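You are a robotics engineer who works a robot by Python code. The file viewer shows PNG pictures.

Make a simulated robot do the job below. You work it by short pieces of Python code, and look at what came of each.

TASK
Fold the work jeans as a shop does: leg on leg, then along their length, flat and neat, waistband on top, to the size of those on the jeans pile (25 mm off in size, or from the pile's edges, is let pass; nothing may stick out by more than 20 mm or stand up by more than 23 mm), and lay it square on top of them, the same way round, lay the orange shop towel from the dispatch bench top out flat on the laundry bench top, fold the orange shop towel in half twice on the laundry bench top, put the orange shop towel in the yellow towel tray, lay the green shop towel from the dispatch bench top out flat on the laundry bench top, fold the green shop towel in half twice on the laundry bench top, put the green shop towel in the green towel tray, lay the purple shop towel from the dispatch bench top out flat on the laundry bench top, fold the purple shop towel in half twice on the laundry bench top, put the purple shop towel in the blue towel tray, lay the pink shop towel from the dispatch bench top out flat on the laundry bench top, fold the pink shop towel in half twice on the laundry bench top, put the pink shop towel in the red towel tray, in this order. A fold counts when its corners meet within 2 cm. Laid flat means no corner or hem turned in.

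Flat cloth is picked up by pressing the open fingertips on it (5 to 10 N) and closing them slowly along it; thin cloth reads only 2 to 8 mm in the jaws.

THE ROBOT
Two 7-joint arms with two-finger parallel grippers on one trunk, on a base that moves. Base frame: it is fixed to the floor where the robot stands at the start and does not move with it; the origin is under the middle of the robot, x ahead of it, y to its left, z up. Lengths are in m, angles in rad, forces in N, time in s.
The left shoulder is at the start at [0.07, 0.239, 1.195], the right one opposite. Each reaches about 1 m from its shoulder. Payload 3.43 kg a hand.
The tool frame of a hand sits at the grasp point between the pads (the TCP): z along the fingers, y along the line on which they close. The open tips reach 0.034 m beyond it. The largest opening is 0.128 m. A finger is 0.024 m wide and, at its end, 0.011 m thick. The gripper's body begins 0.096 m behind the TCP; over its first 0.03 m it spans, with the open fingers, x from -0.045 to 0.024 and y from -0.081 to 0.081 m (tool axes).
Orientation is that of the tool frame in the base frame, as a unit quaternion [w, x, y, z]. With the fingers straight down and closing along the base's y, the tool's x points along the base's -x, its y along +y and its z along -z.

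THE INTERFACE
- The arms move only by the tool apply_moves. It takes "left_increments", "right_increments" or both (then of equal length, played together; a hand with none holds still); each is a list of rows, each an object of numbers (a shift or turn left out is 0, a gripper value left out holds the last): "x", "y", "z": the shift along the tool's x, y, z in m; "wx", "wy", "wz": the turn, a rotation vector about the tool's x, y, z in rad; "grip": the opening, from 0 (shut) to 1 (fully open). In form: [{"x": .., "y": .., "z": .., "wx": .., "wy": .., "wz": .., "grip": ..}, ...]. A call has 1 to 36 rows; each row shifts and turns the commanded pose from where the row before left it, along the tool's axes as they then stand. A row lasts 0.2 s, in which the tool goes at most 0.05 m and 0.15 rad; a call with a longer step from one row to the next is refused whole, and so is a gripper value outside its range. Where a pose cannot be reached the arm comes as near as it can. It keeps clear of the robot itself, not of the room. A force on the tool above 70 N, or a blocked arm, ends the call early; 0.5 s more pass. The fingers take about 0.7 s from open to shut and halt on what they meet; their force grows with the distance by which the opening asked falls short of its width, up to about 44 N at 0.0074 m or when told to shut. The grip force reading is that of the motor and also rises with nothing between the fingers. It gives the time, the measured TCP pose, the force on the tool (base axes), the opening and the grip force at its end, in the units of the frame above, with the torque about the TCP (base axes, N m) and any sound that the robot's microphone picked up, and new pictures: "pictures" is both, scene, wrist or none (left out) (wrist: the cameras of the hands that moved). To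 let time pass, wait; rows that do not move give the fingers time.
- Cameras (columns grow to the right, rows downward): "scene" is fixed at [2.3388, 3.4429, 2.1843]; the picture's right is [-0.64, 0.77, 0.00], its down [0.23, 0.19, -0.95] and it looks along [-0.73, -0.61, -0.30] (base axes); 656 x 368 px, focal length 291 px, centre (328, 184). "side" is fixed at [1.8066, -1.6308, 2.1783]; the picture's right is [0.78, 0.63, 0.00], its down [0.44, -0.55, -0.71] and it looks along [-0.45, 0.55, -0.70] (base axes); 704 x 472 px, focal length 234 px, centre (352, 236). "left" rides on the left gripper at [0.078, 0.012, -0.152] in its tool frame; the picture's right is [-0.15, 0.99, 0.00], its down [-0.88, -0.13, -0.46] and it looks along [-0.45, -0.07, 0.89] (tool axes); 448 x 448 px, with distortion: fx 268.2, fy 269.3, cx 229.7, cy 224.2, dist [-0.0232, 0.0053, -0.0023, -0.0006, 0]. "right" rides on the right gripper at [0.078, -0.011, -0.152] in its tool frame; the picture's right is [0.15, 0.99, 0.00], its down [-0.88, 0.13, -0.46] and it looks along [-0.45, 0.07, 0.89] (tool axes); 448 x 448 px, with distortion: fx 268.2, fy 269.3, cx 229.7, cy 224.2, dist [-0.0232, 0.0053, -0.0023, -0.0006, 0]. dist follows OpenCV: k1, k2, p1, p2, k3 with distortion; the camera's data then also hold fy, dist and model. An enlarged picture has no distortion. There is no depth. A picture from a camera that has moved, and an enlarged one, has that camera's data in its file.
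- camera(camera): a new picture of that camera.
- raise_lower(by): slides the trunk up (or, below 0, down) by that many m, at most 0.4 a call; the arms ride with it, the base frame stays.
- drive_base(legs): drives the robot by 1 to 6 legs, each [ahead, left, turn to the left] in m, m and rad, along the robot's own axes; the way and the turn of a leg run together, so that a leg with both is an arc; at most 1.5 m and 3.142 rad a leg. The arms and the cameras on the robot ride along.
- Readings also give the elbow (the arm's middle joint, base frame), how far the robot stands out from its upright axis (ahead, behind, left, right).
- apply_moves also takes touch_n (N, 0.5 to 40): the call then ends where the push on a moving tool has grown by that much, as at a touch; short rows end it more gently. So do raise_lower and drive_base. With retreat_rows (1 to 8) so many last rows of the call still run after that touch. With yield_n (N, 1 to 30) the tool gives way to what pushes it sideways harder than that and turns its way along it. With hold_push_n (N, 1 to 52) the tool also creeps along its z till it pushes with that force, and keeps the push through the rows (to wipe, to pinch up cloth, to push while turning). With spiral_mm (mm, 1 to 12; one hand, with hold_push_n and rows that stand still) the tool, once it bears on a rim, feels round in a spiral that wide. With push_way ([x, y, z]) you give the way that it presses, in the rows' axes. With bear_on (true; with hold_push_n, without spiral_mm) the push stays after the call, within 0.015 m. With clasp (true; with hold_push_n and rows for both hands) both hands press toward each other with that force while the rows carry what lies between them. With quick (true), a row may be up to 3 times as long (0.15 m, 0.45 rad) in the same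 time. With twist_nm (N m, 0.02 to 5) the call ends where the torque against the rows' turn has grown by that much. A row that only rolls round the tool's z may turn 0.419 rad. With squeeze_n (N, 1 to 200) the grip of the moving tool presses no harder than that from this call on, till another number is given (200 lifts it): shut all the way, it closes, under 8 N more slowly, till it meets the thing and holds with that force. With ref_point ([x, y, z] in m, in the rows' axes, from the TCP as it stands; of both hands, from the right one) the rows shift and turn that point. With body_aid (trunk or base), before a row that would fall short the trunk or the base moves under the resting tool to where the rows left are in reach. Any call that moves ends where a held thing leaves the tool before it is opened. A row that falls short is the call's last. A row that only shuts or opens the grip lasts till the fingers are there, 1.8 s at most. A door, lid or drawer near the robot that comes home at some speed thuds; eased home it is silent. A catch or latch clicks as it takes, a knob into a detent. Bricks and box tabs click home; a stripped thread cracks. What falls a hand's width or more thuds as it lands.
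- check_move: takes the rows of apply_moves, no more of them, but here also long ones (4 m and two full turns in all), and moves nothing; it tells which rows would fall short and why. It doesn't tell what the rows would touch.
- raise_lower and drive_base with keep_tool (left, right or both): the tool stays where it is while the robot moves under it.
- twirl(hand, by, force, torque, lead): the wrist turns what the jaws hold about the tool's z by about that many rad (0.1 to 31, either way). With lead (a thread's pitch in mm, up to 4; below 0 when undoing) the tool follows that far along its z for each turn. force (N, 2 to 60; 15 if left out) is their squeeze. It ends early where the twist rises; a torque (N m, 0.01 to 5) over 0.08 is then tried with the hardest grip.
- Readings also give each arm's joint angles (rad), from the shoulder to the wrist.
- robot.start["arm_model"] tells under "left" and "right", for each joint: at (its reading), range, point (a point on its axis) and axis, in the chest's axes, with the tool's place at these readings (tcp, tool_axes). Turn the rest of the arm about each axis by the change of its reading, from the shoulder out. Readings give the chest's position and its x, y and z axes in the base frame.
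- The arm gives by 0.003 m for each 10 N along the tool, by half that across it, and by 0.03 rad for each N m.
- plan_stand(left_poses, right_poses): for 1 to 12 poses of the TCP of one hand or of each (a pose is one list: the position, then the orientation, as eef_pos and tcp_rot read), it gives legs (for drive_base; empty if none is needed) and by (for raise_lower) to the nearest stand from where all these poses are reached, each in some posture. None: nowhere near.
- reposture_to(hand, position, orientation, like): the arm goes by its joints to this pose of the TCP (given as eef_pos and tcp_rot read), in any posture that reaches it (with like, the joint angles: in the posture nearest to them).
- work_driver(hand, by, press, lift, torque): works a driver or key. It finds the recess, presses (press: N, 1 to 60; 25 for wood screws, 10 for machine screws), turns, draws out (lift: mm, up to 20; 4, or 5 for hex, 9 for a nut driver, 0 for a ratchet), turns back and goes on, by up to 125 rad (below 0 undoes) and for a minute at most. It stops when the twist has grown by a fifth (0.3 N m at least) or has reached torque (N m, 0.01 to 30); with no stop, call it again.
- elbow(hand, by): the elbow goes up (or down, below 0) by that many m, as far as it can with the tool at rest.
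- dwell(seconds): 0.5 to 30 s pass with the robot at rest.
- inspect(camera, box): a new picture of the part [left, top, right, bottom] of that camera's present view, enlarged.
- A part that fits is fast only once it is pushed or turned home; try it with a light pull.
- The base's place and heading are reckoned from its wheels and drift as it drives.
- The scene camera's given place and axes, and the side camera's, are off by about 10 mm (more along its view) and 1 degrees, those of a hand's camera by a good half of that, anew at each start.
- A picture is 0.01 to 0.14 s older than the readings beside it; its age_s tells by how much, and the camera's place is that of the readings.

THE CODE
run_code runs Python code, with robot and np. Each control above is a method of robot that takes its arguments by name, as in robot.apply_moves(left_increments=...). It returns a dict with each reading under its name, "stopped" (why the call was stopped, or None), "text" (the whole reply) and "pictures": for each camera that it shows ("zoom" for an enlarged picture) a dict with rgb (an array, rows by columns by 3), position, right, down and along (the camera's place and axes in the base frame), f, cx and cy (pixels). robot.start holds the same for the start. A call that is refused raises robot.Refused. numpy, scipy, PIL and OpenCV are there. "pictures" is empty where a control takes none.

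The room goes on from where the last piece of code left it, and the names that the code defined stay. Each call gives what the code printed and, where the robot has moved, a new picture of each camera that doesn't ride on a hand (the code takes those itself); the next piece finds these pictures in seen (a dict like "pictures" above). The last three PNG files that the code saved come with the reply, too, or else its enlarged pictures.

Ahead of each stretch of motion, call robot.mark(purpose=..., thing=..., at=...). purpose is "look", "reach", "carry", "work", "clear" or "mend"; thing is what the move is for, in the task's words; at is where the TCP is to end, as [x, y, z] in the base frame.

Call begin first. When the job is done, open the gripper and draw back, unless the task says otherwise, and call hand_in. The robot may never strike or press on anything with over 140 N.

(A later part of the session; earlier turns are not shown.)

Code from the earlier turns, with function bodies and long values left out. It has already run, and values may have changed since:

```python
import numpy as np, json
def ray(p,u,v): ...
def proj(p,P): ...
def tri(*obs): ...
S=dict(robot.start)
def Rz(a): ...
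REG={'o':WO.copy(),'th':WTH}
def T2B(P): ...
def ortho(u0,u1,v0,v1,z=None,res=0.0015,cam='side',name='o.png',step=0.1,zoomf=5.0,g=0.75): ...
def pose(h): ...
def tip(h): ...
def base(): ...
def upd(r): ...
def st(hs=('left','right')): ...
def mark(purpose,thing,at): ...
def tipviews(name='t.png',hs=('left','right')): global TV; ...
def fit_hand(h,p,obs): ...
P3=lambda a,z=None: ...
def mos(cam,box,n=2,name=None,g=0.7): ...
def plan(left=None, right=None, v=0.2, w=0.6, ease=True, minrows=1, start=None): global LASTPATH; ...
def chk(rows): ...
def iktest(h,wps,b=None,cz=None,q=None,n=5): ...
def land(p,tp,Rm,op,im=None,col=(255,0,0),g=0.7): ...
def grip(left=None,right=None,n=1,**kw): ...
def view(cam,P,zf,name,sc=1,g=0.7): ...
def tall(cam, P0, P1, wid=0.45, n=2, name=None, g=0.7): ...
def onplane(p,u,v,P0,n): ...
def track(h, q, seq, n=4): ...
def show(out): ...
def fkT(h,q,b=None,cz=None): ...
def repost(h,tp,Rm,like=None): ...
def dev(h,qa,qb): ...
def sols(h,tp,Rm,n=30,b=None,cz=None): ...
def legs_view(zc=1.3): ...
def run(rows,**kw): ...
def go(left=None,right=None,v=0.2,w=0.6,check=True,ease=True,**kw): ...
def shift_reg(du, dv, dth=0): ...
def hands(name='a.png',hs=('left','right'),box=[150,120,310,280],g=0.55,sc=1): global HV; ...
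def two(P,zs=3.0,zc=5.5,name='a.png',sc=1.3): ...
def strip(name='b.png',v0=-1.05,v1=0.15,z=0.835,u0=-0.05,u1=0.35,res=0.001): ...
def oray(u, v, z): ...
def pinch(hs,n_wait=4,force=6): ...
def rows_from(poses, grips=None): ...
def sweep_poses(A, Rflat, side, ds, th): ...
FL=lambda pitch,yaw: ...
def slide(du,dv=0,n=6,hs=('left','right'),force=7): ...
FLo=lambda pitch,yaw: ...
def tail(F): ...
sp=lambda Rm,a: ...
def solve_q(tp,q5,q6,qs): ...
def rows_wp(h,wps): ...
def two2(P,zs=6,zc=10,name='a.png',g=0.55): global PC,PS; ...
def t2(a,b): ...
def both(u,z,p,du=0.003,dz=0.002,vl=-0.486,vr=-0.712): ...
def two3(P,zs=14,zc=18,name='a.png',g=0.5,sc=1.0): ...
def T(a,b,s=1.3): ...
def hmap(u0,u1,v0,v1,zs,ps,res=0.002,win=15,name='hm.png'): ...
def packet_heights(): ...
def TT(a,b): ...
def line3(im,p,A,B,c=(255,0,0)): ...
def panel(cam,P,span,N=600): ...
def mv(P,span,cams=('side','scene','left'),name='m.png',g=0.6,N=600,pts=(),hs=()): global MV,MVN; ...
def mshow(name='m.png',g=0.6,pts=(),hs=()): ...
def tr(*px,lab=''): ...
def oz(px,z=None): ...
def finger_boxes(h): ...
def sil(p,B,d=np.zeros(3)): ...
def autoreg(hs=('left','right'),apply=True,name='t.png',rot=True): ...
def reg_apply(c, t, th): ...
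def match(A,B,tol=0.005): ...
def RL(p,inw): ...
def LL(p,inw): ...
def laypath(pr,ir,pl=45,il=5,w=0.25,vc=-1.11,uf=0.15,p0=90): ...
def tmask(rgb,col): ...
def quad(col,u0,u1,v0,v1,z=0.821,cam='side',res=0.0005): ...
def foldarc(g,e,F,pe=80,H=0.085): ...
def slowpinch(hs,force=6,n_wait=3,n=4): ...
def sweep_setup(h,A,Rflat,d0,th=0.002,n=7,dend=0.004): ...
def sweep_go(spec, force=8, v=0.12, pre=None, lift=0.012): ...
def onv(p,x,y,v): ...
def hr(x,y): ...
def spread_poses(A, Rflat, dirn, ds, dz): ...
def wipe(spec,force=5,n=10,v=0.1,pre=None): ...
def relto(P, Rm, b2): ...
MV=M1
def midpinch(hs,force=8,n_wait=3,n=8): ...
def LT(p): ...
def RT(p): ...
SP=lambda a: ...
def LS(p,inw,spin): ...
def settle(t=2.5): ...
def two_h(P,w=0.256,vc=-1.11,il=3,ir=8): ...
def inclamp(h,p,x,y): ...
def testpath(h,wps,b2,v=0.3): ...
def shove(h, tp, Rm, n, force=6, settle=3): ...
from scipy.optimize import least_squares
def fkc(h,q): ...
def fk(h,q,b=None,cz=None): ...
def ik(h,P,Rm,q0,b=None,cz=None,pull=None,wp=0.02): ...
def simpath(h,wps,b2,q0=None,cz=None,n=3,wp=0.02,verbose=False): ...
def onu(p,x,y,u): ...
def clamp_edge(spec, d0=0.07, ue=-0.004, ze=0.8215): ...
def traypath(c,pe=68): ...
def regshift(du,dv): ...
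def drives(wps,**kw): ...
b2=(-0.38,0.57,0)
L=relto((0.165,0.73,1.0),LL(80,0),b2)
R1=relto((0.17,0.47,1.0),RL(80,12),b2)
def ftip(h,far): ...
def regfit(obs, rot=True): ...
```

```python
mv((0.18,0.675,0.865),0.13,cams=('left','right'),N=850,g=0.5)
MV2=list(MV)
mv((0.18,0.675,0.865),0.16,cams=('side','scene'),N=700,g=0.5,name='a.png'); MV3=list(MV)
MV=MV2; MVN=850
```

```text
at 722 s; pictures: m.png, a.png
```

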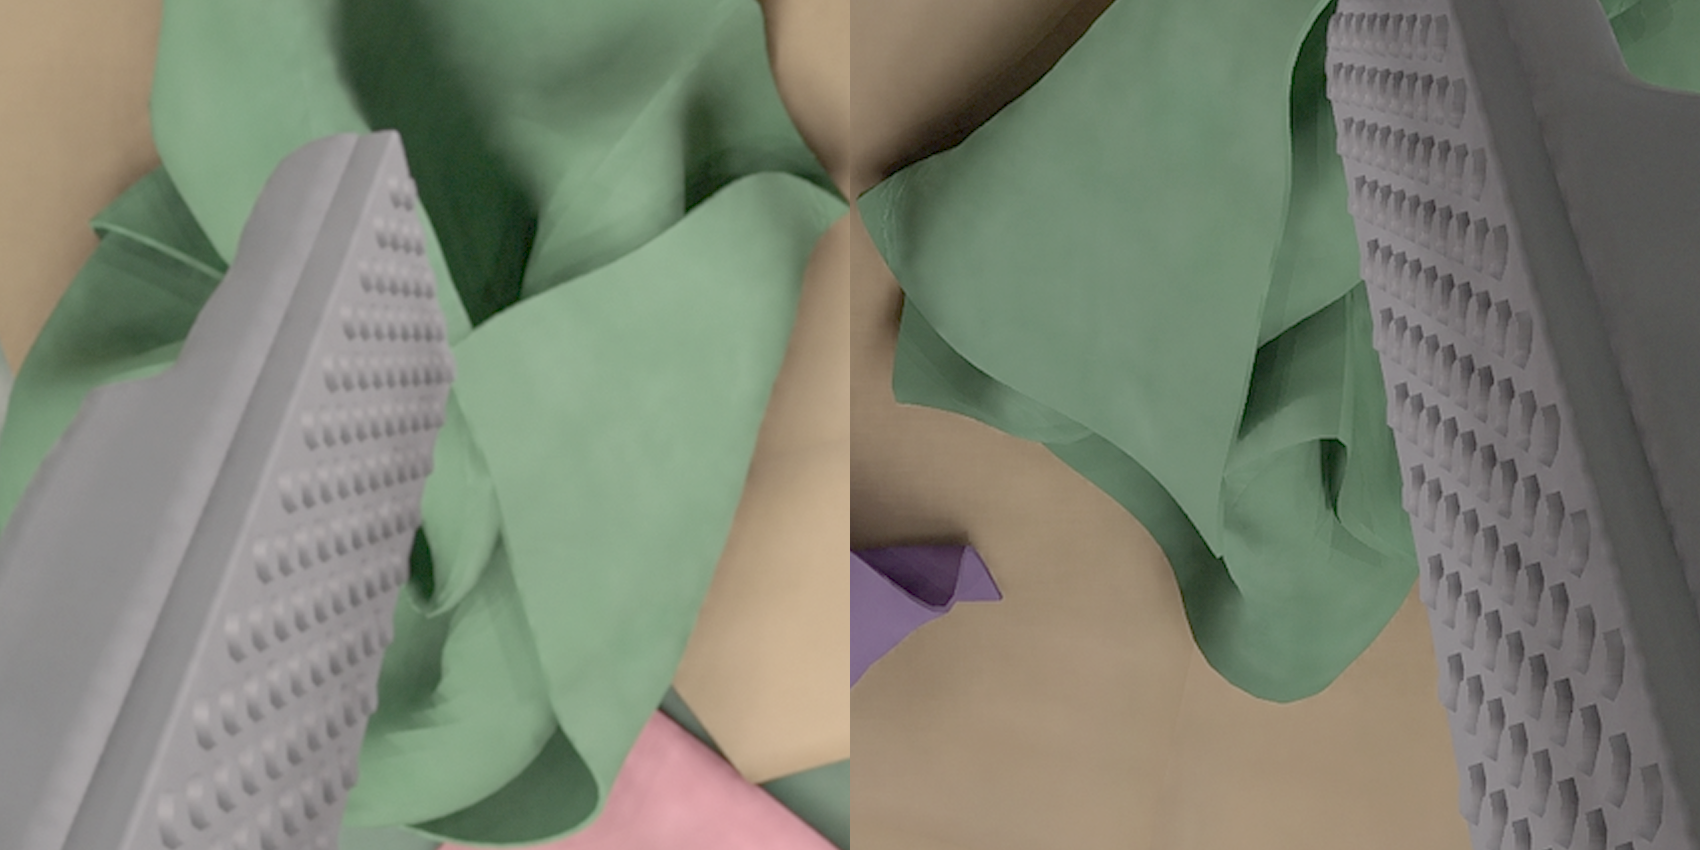

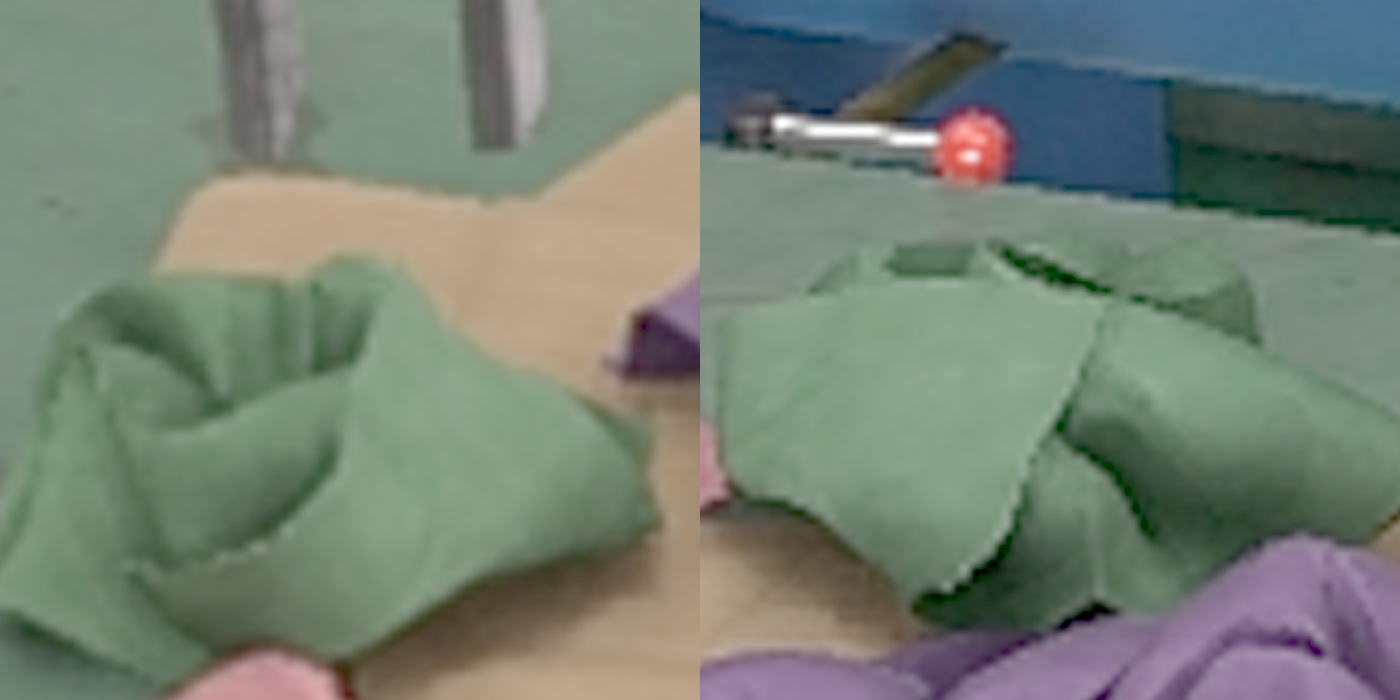

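```python
def curve(A,B,lab=''):
    B=np.array(B,float); s=np.r_[0,np.cumsum(np.linalg.norm(np.diff(B,axis=0),axis=1))]; t=np.linspace(0,s[-1],150); Bd=np.c_[np.interp(t,s,B[:,0]),np.interp(t,s,B[:,1])]; out=[]
    for a in A:
        best=None
        for b in Bd:
            oa=ray(MV[int(a[0]//MVN)],a[0]%MVN,a[1]); ob=ray(MV[int(b[0]//MVN)],b[0]%MVN,b[1]); n=np.cross(oa[1],ob[1]); e=abs((oa[0]-ob[0])@n)/np.linalg.norm(n)
            if best is None or e<best[0]: best=(e,b)
        X,e=tri((MV[int(a[0]//MVN)],a[0]%MVN,a[1]),(MV[int(best[1][0]//MVN)],best[1][0]%MVN,best[1][1])); out.append(X); print(lab,a,np.round(best[1]),np.round(X,3),e[0])
    return np.array(out)
Cn=tr((440,352),(1218,558),lab='corner')
print(tri((MV3[1],1105-700,305),(MV[1],1218-850,558)))
curve([(520,303),(600,272),(680,222),(760,175)],[(1218,558),(1180,505),(1130,458),(1050,410),(960,350),(900,285),(862,200)],'far hem')
curve([(465,420),(500,510),(530,620),(560,720),(600,790)],[(1218,558),(1222,490),(1245,410),(1265,290),(1290,150),(1295,70),(1330,10)],'top hem')
tr((848,208),(860,198),lab='far low tip')
```

```text
corner [0.185 0.692 0.878] [0.001, 0.001]
(array([0.18375004, 0.6921353 , 0.87915244]), [0.0006, 0.0006])
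far hem (520, 303) [1142.  469.] [0.199 0.691 0.865] 0.0
far hem (600, 272) [1069.  422.] [0.211 0.69  0.859] 0.0
far hem (680, 222) [994. 372.] [0.226 0.692 0.851] 0.0001
far hem (760, 175) [919. 306.] [0.241 0.692 0.84 ] 0.0
top hem (465, 420) [1256.  342.] [0.185 0.669 0.854] 0.0
top hem (500, 510) [1282.  193.] [0.187 0.647 0.845] 0.0
top hem (530, 620) [1324.   20.] [0.186 0.619 0.836] 0.0
top hem (560, 720) [1292.  110.] [0.188 0.616 0.863] 0.0
top hem (600, 790) [1296.   69.] [0.19  0.604 0.869] 0.0014
far low tip [0.255 0.679 0.831] [0.0005, 0.0005]
at 722 s; pictures: none, as the robot has not moved
```

```python
MV=[MV2[0],MV2[1],MV3[0]]; 
def t2(a,b): 
    X,e=tri(a,b); return np.round(X,3),e[0]
Rr,Ll,Sd,Sc=MV2[1],MV2[0],MV3[0],MV3[1]
print('ridge at hem',t2((Rr,1262-850,345),(Sd,345,372)),t2((Rr,1365-850,282),(Sd,220,412)),t2((Rr,1365-850,282),(Sd,280,385)))
print('ridge in left',t2((Rr,1262-850,345),(Ll,497,535)),t2((Rr,1365-850,282),(Ll,440,612)))
for sp in [(365,300),(352,380),(338,450),(310,510),(260,548)]:
    MV=[Sd,Rr]; MVN=850; curve([sp],[(1218,558),(1222,490),(1245,410),(1265,290),(1290,150),(1295,70),(1330,10)],'top hem(side)') if False else None
MV=[Sc,Rr]; MVN=850
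curve([(370,295),(320,282),(260,280),(180,288),(100,302)],[(1218,558),(1222,490),(1245,410),(1265,290),(1290,150),(1295,70),(1330,10)],'top hem (scene)')
print('little fold',t2((Rr,1340-850,440),(Sd,315,285)),t2((Rr,1340-850,440),(Sd,315,370)))
MV=MV2; MVN=850
```

```text
ridge at hem (array([0.184, 0.655, 0.869]), 0.0012) (array([0.165, 0.641, 0.864]), 0.0076) (array([0.172, 0.635, 0.873]), 0.0009)
ridge in left (array([0.186, 0.656, 0.869]), 0.0008) (array([0.173, 0.642, 0.865]), 0.001)
top hem (scene) (370, 295) [1219.  535.] [0.185 0.684 0.881] 0.0001
top hem (scene) (320, 282) [1222.  490.] [0.186 0.672 0.884] 0.0001
top hem (scene) (260, 280) [1245.  410.] [0.185 0.656 0.882] 0.0001
top hem (scene) (180, 288) [1266.  283.] [0.186 0.636 0.878] 0.0001
top hem (scene) (100, 302) [1290.  144.] [0.187 0.615 0.872] 0.0001
little fold (array([0.173, 0.651, 0.89 ]), 0.0012) (array([0.17 , 0.687, 0.853]), 0.0009)
at 722 s; pictures: none, as the robot has not moved
```

```python
Rg=LL(48,0); H0=np.array([0.1852,0.6745,0.8835]); G=H0+0.021*Rg[:,2]
mark('reach','green shop towel',G)
go(left=[((0.165,0.70,0.945),LL(60,0),0.025),(H0-0.035*Rg[:,2]+[0,0.003,0.004],Rg,0.02),(H0-0.006*Rg[:,2],Rg,0.02)],v=0.12)
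st(['left'])
mv(H0,0.12,cams=('left','right','side'),g=0.5,hs=('left',))
```

```text
left tip [0.179 0.674 0.887] z [ 0.67  0.01 -0.75] y [ 0.75 -0.    0.67] F [-1.   0.7 -0.6] open 0.0203 gf 0.1 q [1.16, 0.43, -1.95, 2.3, 0.26, -1.78, 0.42] elb [0.11 0.98 1.15]
base [-0.328  0.607 -0.032] chest z 1.3261 t 724.9
at 725 s; pictures: scene, side, m.png
```

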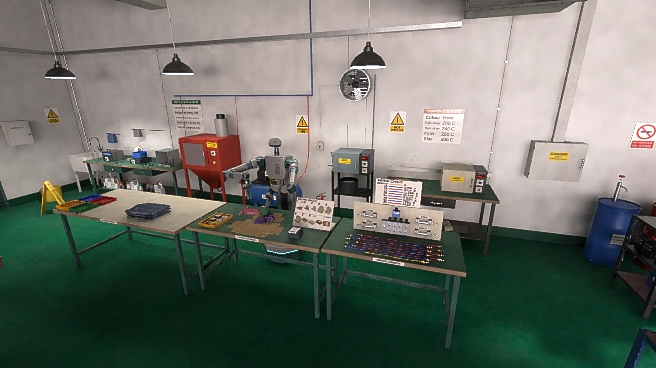

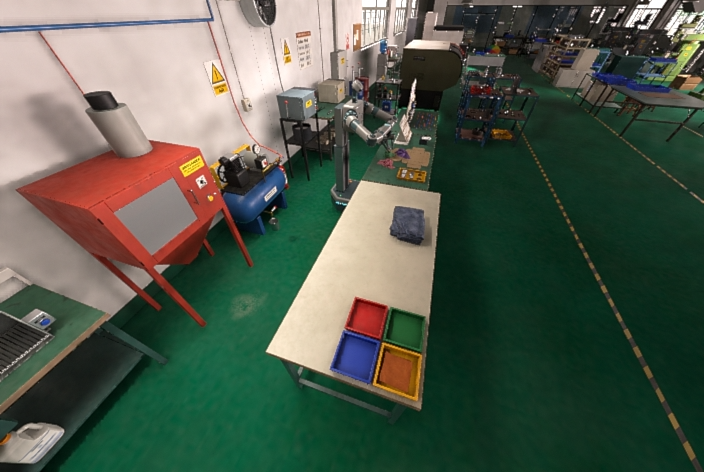

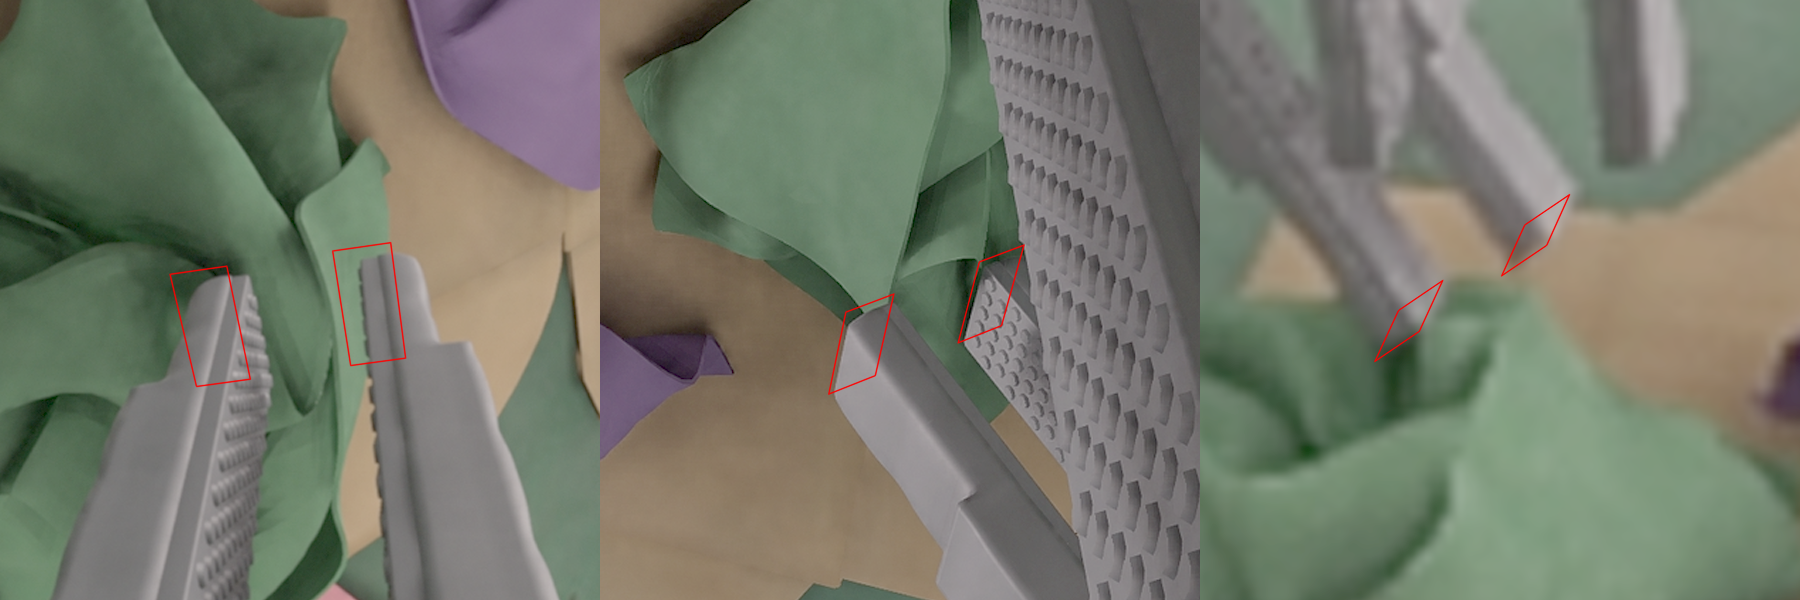

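```python
Ln=MV[0]
print('tongue end',t2((Ln,305,412),(Ll,428,612)))
print('corner',t2((Ln,298,210),(Rr,1218-850,558)))
MVs=list(MV)
MV=[Ln,Rr]; MVN=850
curve([(330,370),(320,290),(300,240)],[(1225,480),(1260,455),(1300,440),(1340,440),(1345,480),(1340,520)],'tongue edge')
MV=[Ln,Ll]
curve([(322,385),(330,350),(325,300)],[(428,612),(465,590),(490,545),(497,505),(480,450)],'tongue edge LL')
mv(H0,0.07,cams=('left',),g=0.5,N=900)
```

```text
tongue end (array([0.175, 0.657, 0.892]), 0.0011)
corner (array([0.186, 0.691, 0.882]), 0.0028)
tongue edge (330, 370) [1236.  472.] [0.185 0.661 0.89 ] 0.0
tongue edge (320, 290) [1225.  480.] [0.188 0.674 0.882] 0.0029
tongue edge (300, 240) [1225.  480.] [0.189 0.682 0.875] 0.0043
tongue edge LL (322, 385) [428. 612.] [0.072 0.744 1.036] 0.0
tongue edge LL (330, 350) [428. 612.] [0.072 0.744 1.036] 0.0
tongue edge LL (325, 300) [428. 612.] [0.072 0.744 1.036] 0.0
at 725 s; pictures: m.png
```

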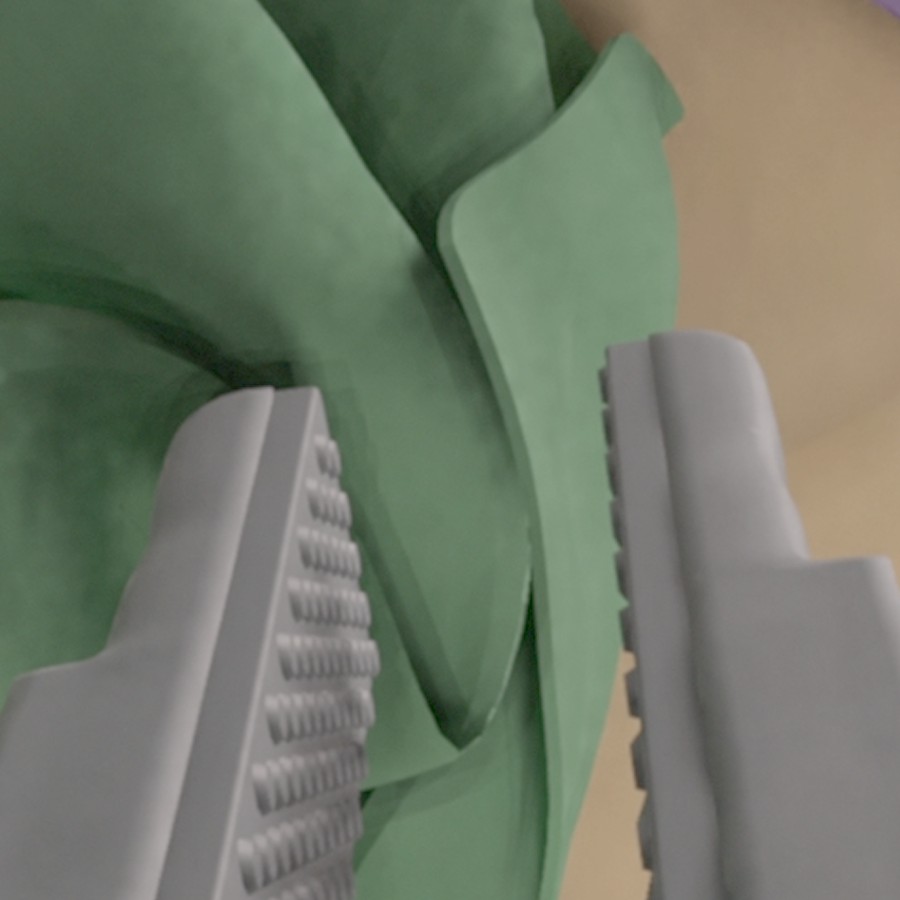

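```python
t0=tip('left'); Rg=LL(45,0); up=Rg[:,1]*np.sign(Rg[2,1]); A=t0+0.0088*up
go(left=[(A,Rg,0.016),(A+0.012*Rg[:,2],Rg,0.016),(A+0.029*Rg[:,2],Rg,0.016)],v=0.04)
st(['left'])
mv(tip('left'),0.09,cams=('left','right','side'),g=0.5)
```

```text
left tip [0.207 0.673 0.873] z [ 0.71 -0.01 -0.71] y [ 0.71 -0.01  0.71] F [-0.1 -0.4 -0.1] open 0.0162 gf 0.1 q [1.15, 0.44, -1.97, 2.22, 0.17, -1.7, 0.4] elb [0.11 0.99 1.15]
base [-0.328  0.607 -0.032] chest z 1.3261 t 726.5
at 727 s; pictures: scene, side, m.png
```

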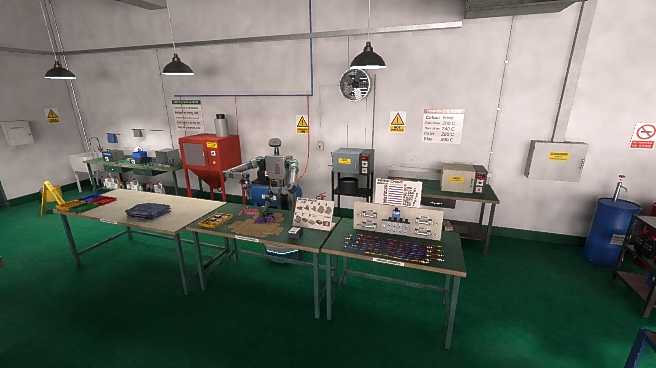

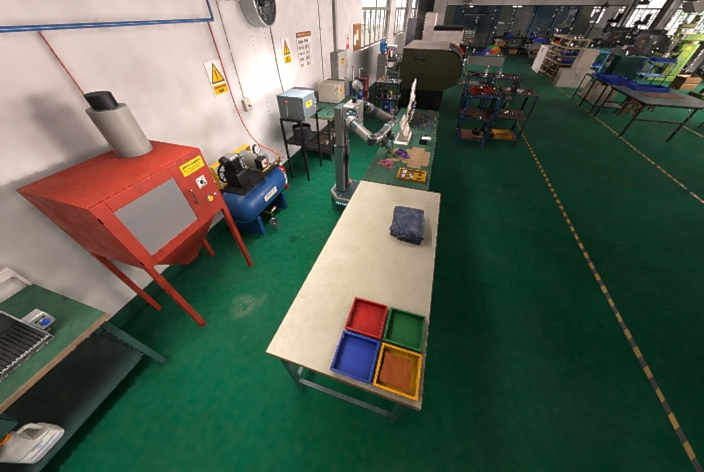

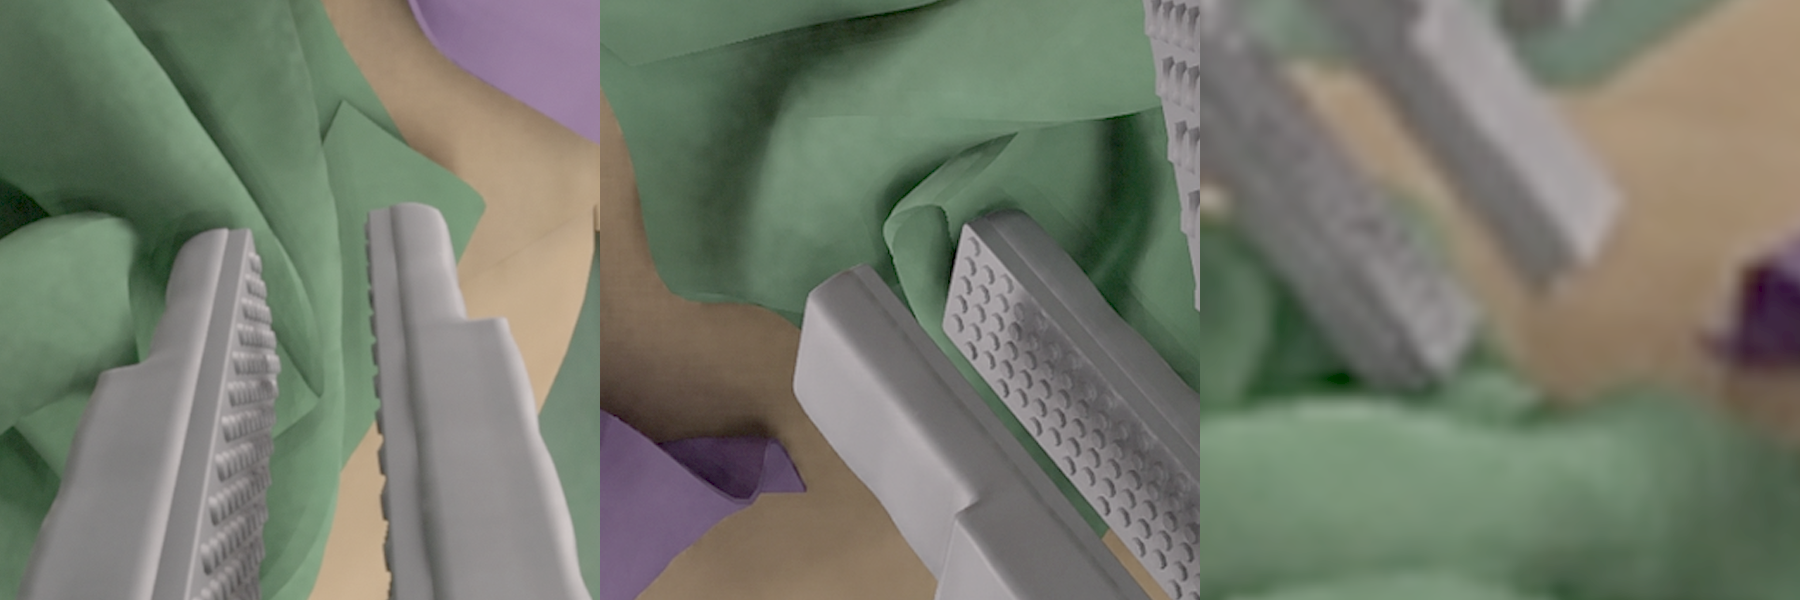

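```python
mv((0.2,0.65,0.85),0.27,cams=('left','right'),N=850,g=0.5); MV2=list(MV)
mv((0.2,0.65,0.85),0.27,cams=('side','scene'),N=700,g=0.5,name='a.png'); MV3=list(MV)
MV=MV2; MVN=850
```

```text
at 727 s; pictures: m.png, a.png
```

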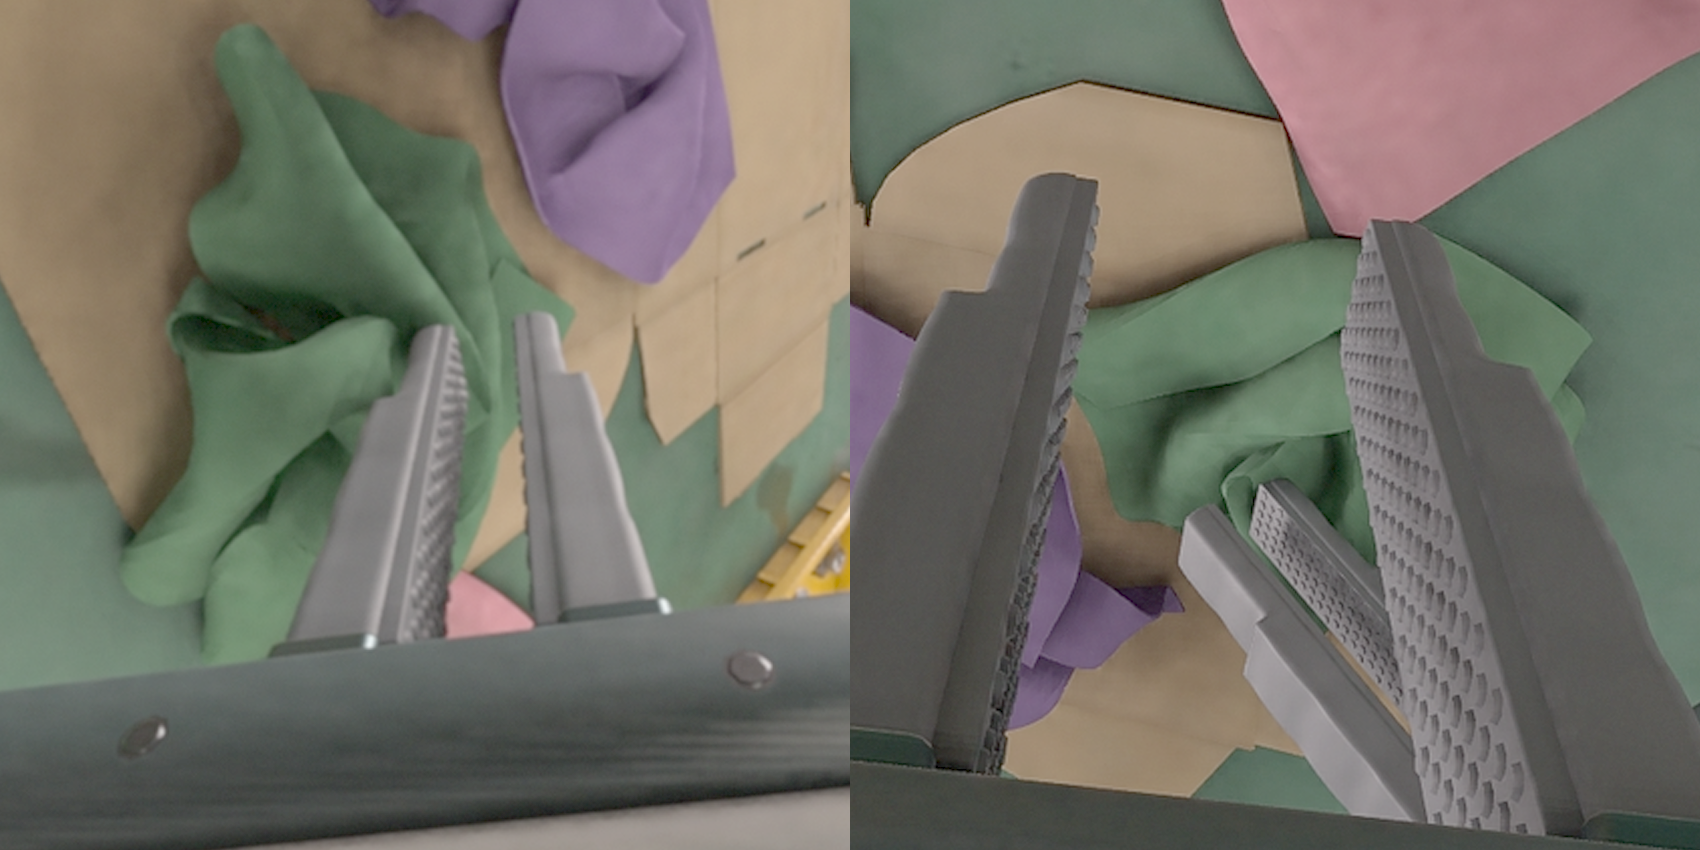

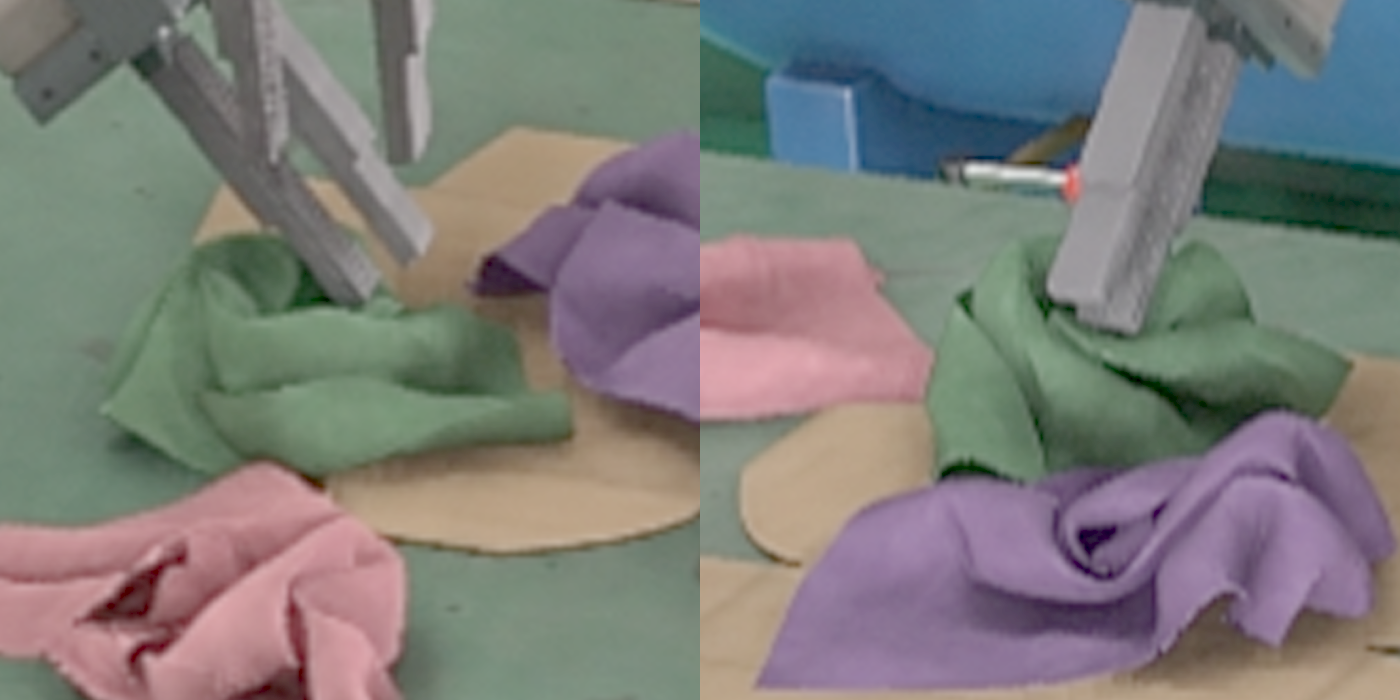

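```python
X=tri((MV2[1],1592-850,342),(MV3[0],102,405)); print(X)
mv(X[0],0.13,cams=('right','side','left'),g=0.5)
```

```text
(array([0.11376675, 0.60126335, 0.83757372]), [0.0006, 0.0006])
at 727 s; pictures: m.png
```

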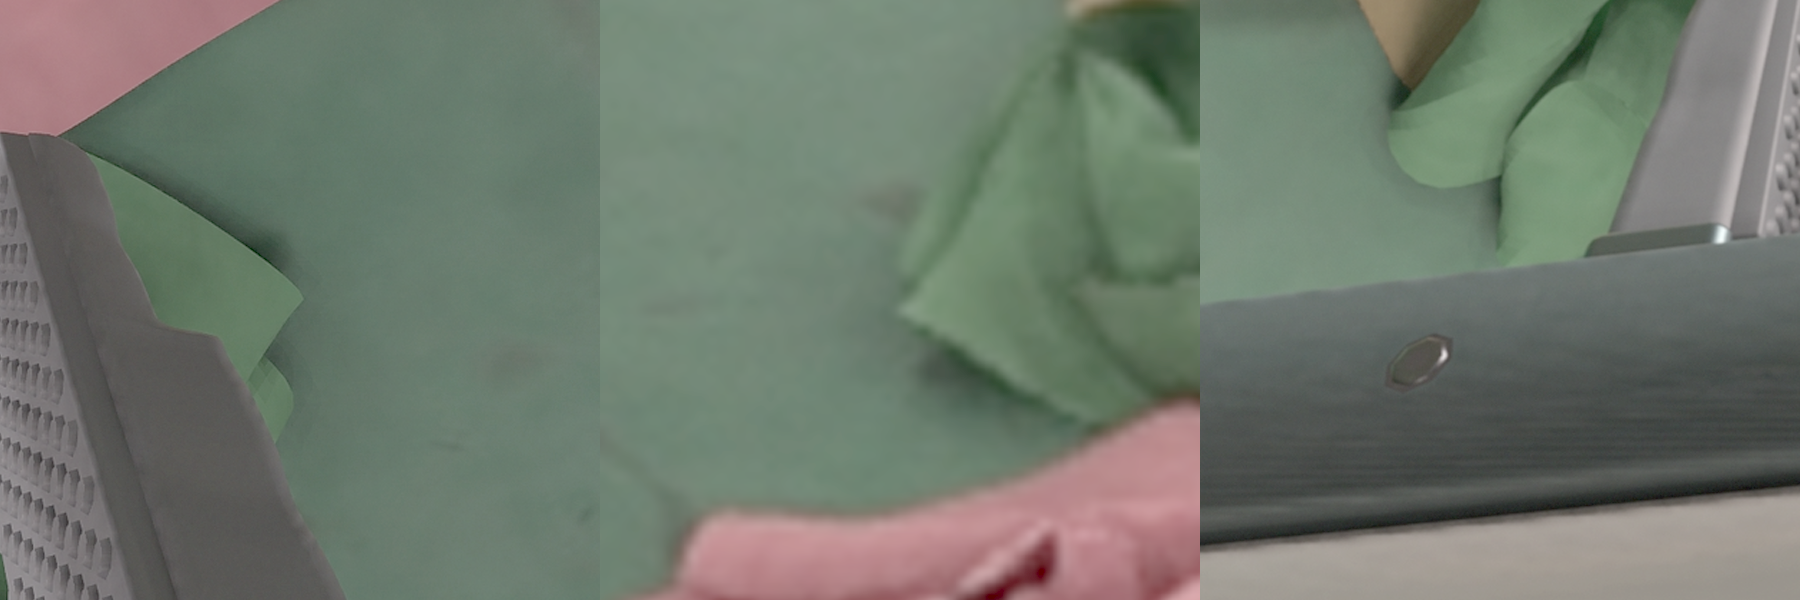

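```python
X,e=tri((MV2[0],486,410),(MV2[1],1228-850,478)); print(np.round(X,3),e)
t0=tip('left'); Rg=LL(60,0)
go(left=[(t0+[-0.002,0,-0.003],LL(52,0),0.026),(np.array([0.209,0.672,0.846]),Rg,0.026)],v=0.05)
grip(left=0.0); st(['left'])
mark('carry','green shop towel',(0.25,-0.98,1.27))
go(left=[((0.20,0.675,0.90),LL(68,0),None),((0.18,0.68,1.05),LL(78,0),None),((0.22,0.70,1.24),LL(75,0),None)],v=0.18)
st(['left'])
mv((0.2,0.68,1.05),0.55,cams=('side','scene'),N=700,g=0.55)
```

```text
[0.21  0.657 0.871] [0.0008, 0.0008]
left tip [0.208 0.674 0.844] z [ 0.5   0.   -0.87] y [0.87 0.   0.5 ] F [-1.3  0.1  0.5] open 0.0001 gf 33.4 q [1.18, 0.47, -1.88, 2.12, 0.5, -1.51, 0.31] elb [0.12 1.   1.17]
base [-0.328  0.607 -0.032] chest z 1.324 t 728.6
left tip [0.219 0.702 1.241] z [ 0.26 -0.   -0.97] y [ 0.97 -0.    0.26] F [-0.1  0.5 -0.1] open 0.0001 gf 32.9 q [1.82, 0.56, -1.36, 2.07, 1.65, -1.76, -0.03] elb [0.12 1.03 1.43]
base [-0.328  0.607 -0.032] chest z 1.3281 t 731.9
at 732 s; pictures: scene, side, m.png
```

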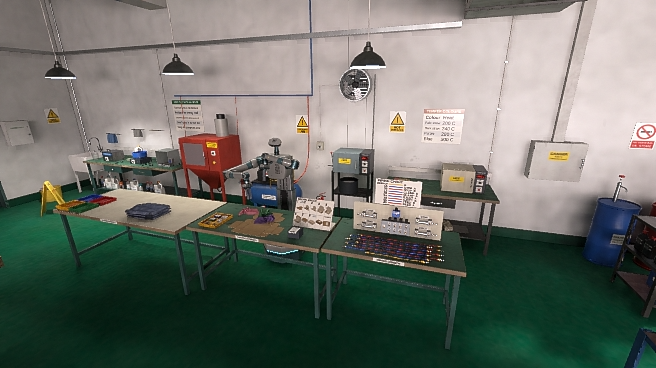

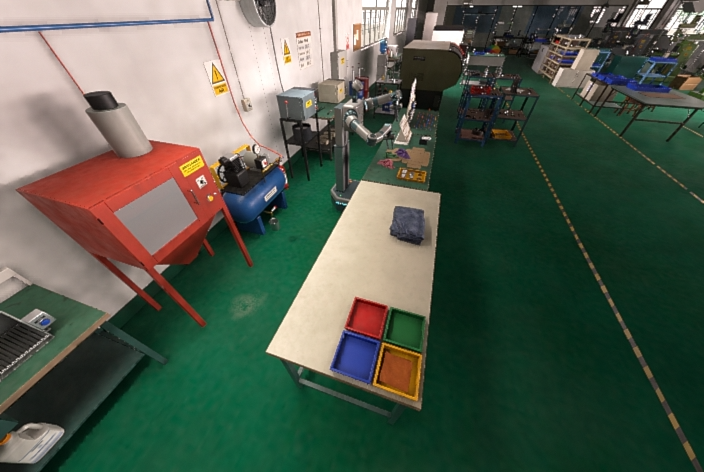

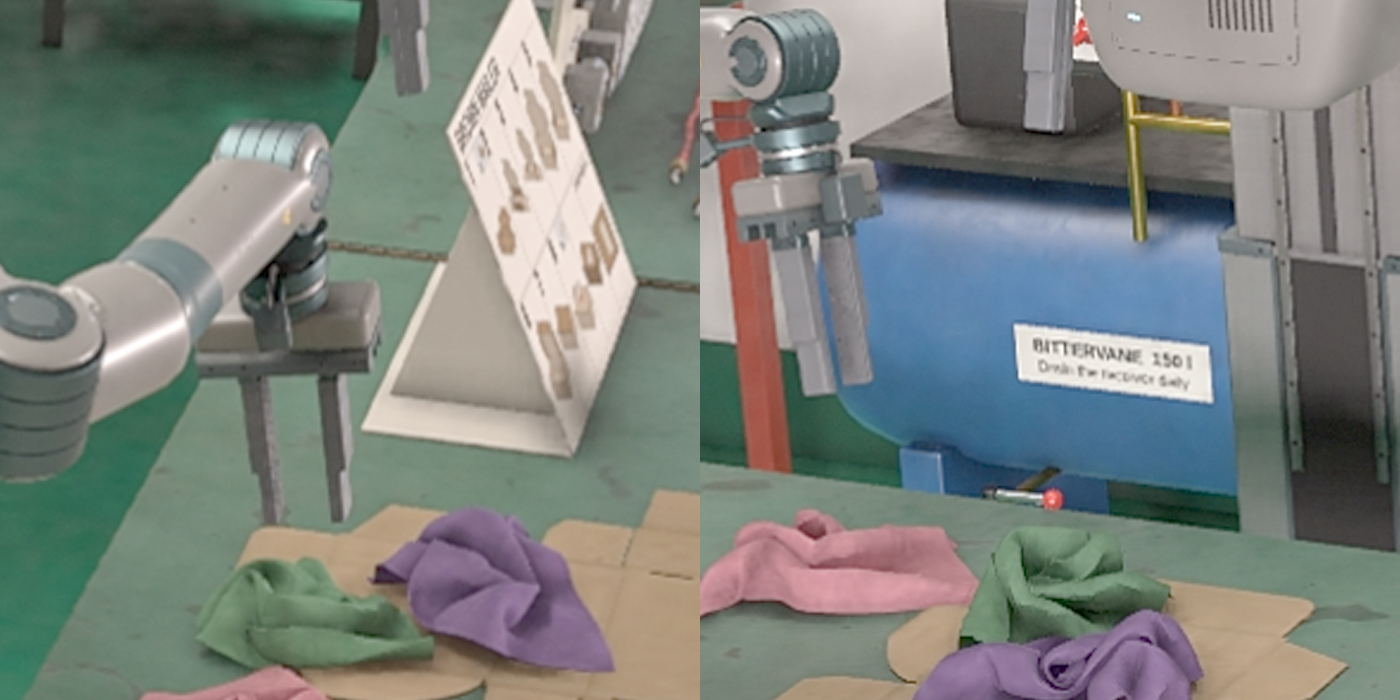

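```python
mv((0.19,0.67,0.85),0.25,cams=('left','right'),N=850,g=0.5); MV2=list(MV)
mv((0.19,0.67,0.85),0.25,cams=('side','scene'),N=700,g=0.5,name='a.png'); MV3=list(MV)
MV=MV2; MVN=850
```

```text
at 732 s; pictures: m.png, a.png
```

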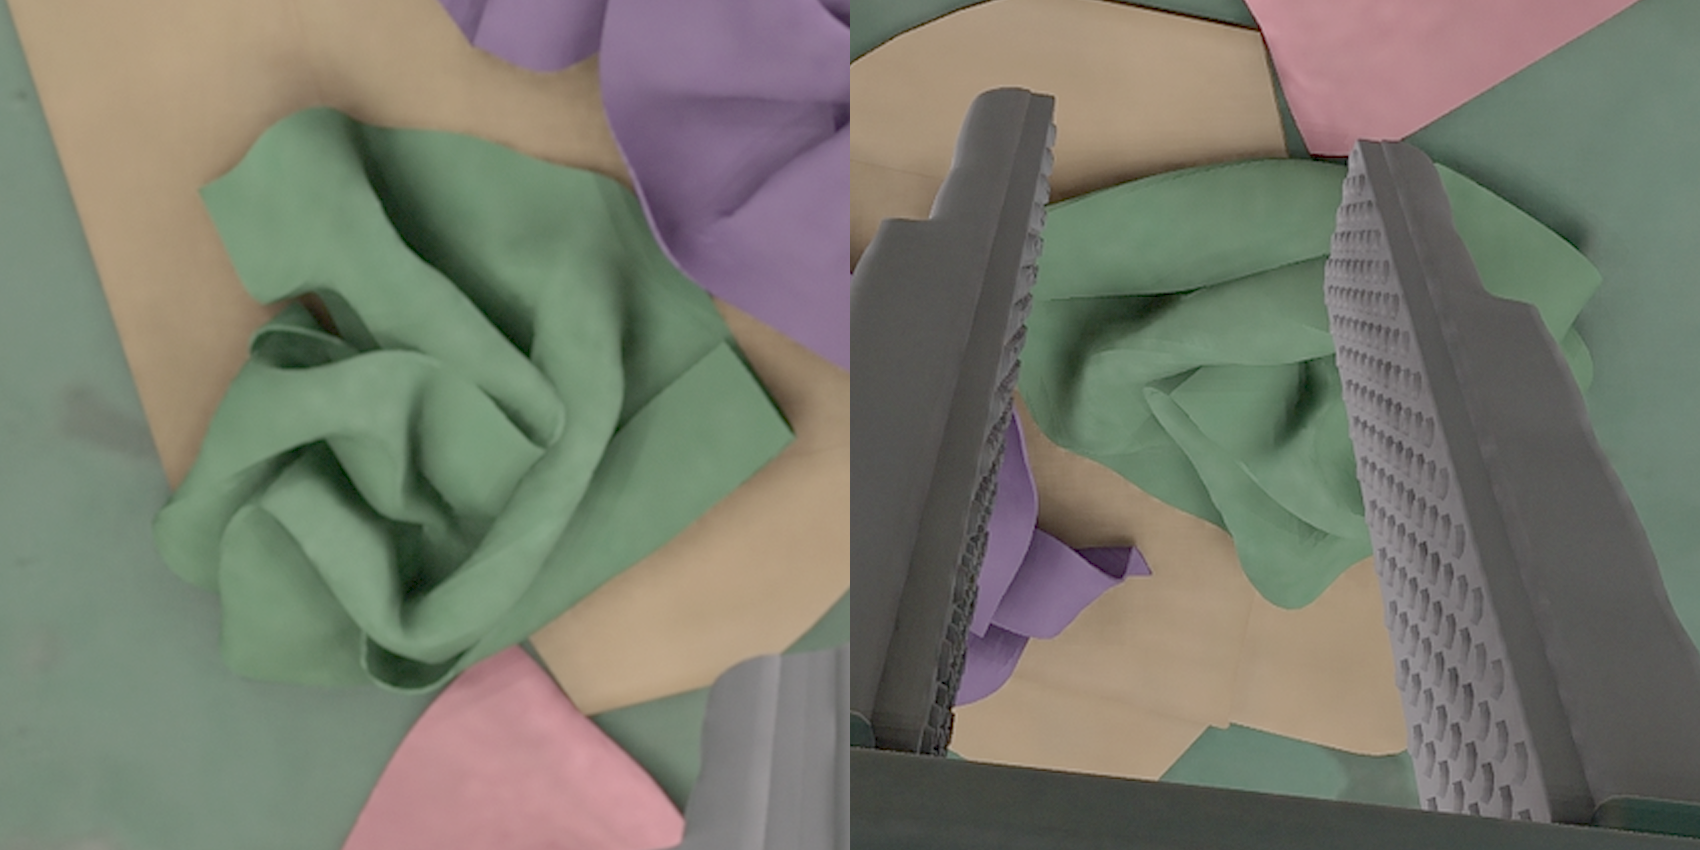

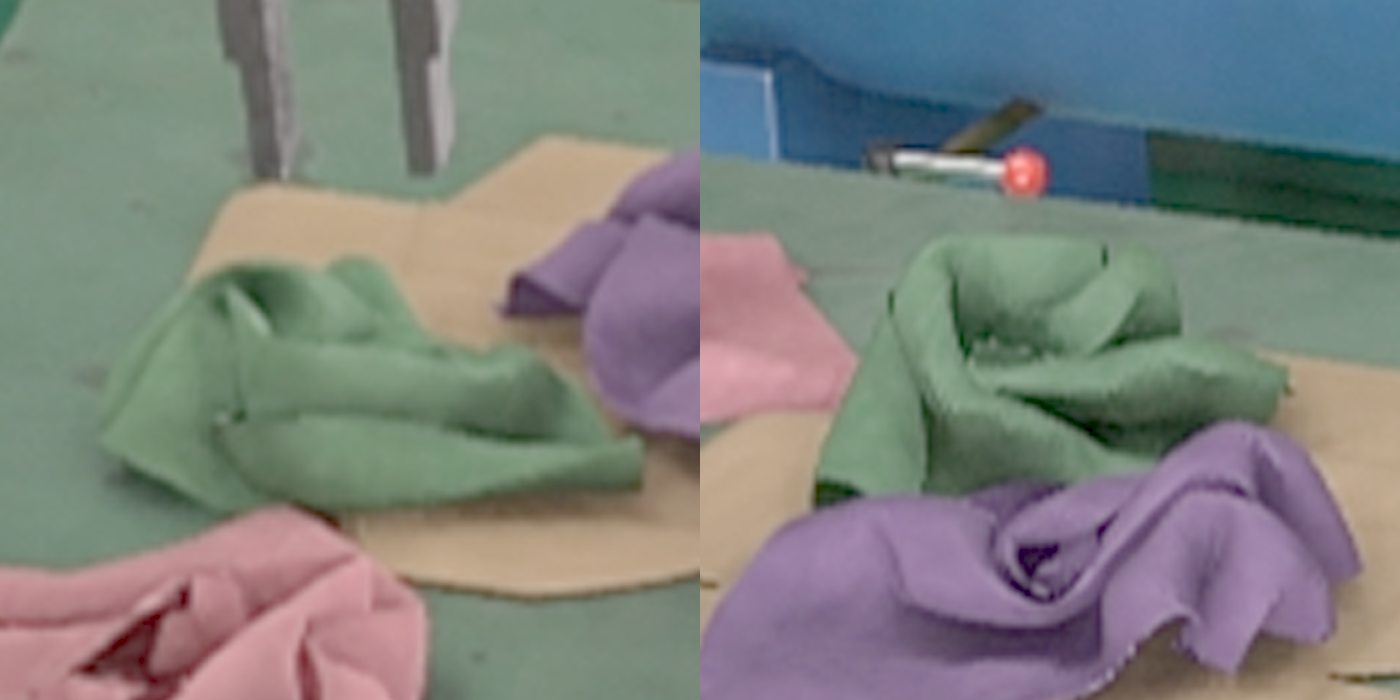

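```python
MV=[MV2[0],MV3[0]]; MVN=850
K=curve([(268,500),(320,545),(370,610),(410,650)],[(850+226,285),(850+245,310),(850+268,338),(850+260,360)],'crest/side')
MV=[MV2[0],MV3[1]]
K2=curve([(268,500),(320,545),(370,610),(410,650)],[(850+350,238),(850+300,238),(850+245,245),(850+225,290),(850+225,340)],'crest/scene')
MV=MV2
```

```text
crest/side (268, 500) [1076.  285.] [0.143 0.662 0.871] 0.001
crest/side (320, 545) [1091.  304.] [0.153 0.647 0.872] 0.0
crest/side (370, 610) [1105.  322.] [0.162 0.627 0.876] 0.0
crest/side (410, 650) [1118.  338.] [0.169 0.613 0.877] 0.0002
crest/scene (268, 500) [1200.  238.] [0.146 0.656 0.873] 0.0078
crest/scene (320, 545) [1193.  238.] [0.153 0.648 0.875] 0.0
crest/scene (370, 610) [1129.  241.] [0.162 0.626 0.875] 0.0
crest/scene (410, 650) [1075.  291.] [0.169 0.607 0.856] 0.0002
at 732 s; pictures: none, as the robot has not moved
```

```python
Rg=FLo(86,27); G=np.array([0.155,0.642,0.843])
mark('mend','green shop towel',G)
go(left=[((0.175,0.66,1.0),FLo(84,20),0.04),(G+[-0.003,0,0.055],Rg,0.04),(G,Rg,0.04)],v=[0.25,0.18,0.08])
grip(left=0.0); st(['left'])
assert S['left_opening']>0.001
mark('carry','green shop towel',(0.25,-0.98,1.27))
go(left=[((0.155,0.645,0.90),Rg,None),((0.17,0.66,1.05),FLo(82,15),None),((0.22,0.68,1.26),LL(75,0),None)],v=0.18)
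st(['left'])
mv((0.2,0.68,1.08),0.55,cams=('side','scene'),N=700,g=0.55)
```

```text
left tip [0.158 0.64  0.844] z [ 0.07  0.03 -1.  ] y [0.89 0.46 0.07] F [-0.5 -0.2  0.4] open 0.0025 gf 19.5 q [1.22, 0.39, -1.75, 1.95, 1.08, -1.45, 0.56] elb [0.13 0.97 1.18]
base [-0.328  0.607 -0.032] chest z 1.3252 t 740.2
left tip [0.218 0.681 1.26 ] z [ 0.26  0.01 -0.97] y [ 0.97 -0.    0.26] F [ 0.6 -0.4  0.3] open 0.0024 gf 19.3 q [1.91, 0.51, -1.42, 2.02, 1.71, -1.73, -0.02] elb [0.12 1.01 1.46]
base [-0.328  0.607 -0.032] chest z 1.3248 t 743.4
at 744 s; pictures: scene, side, m.png
```

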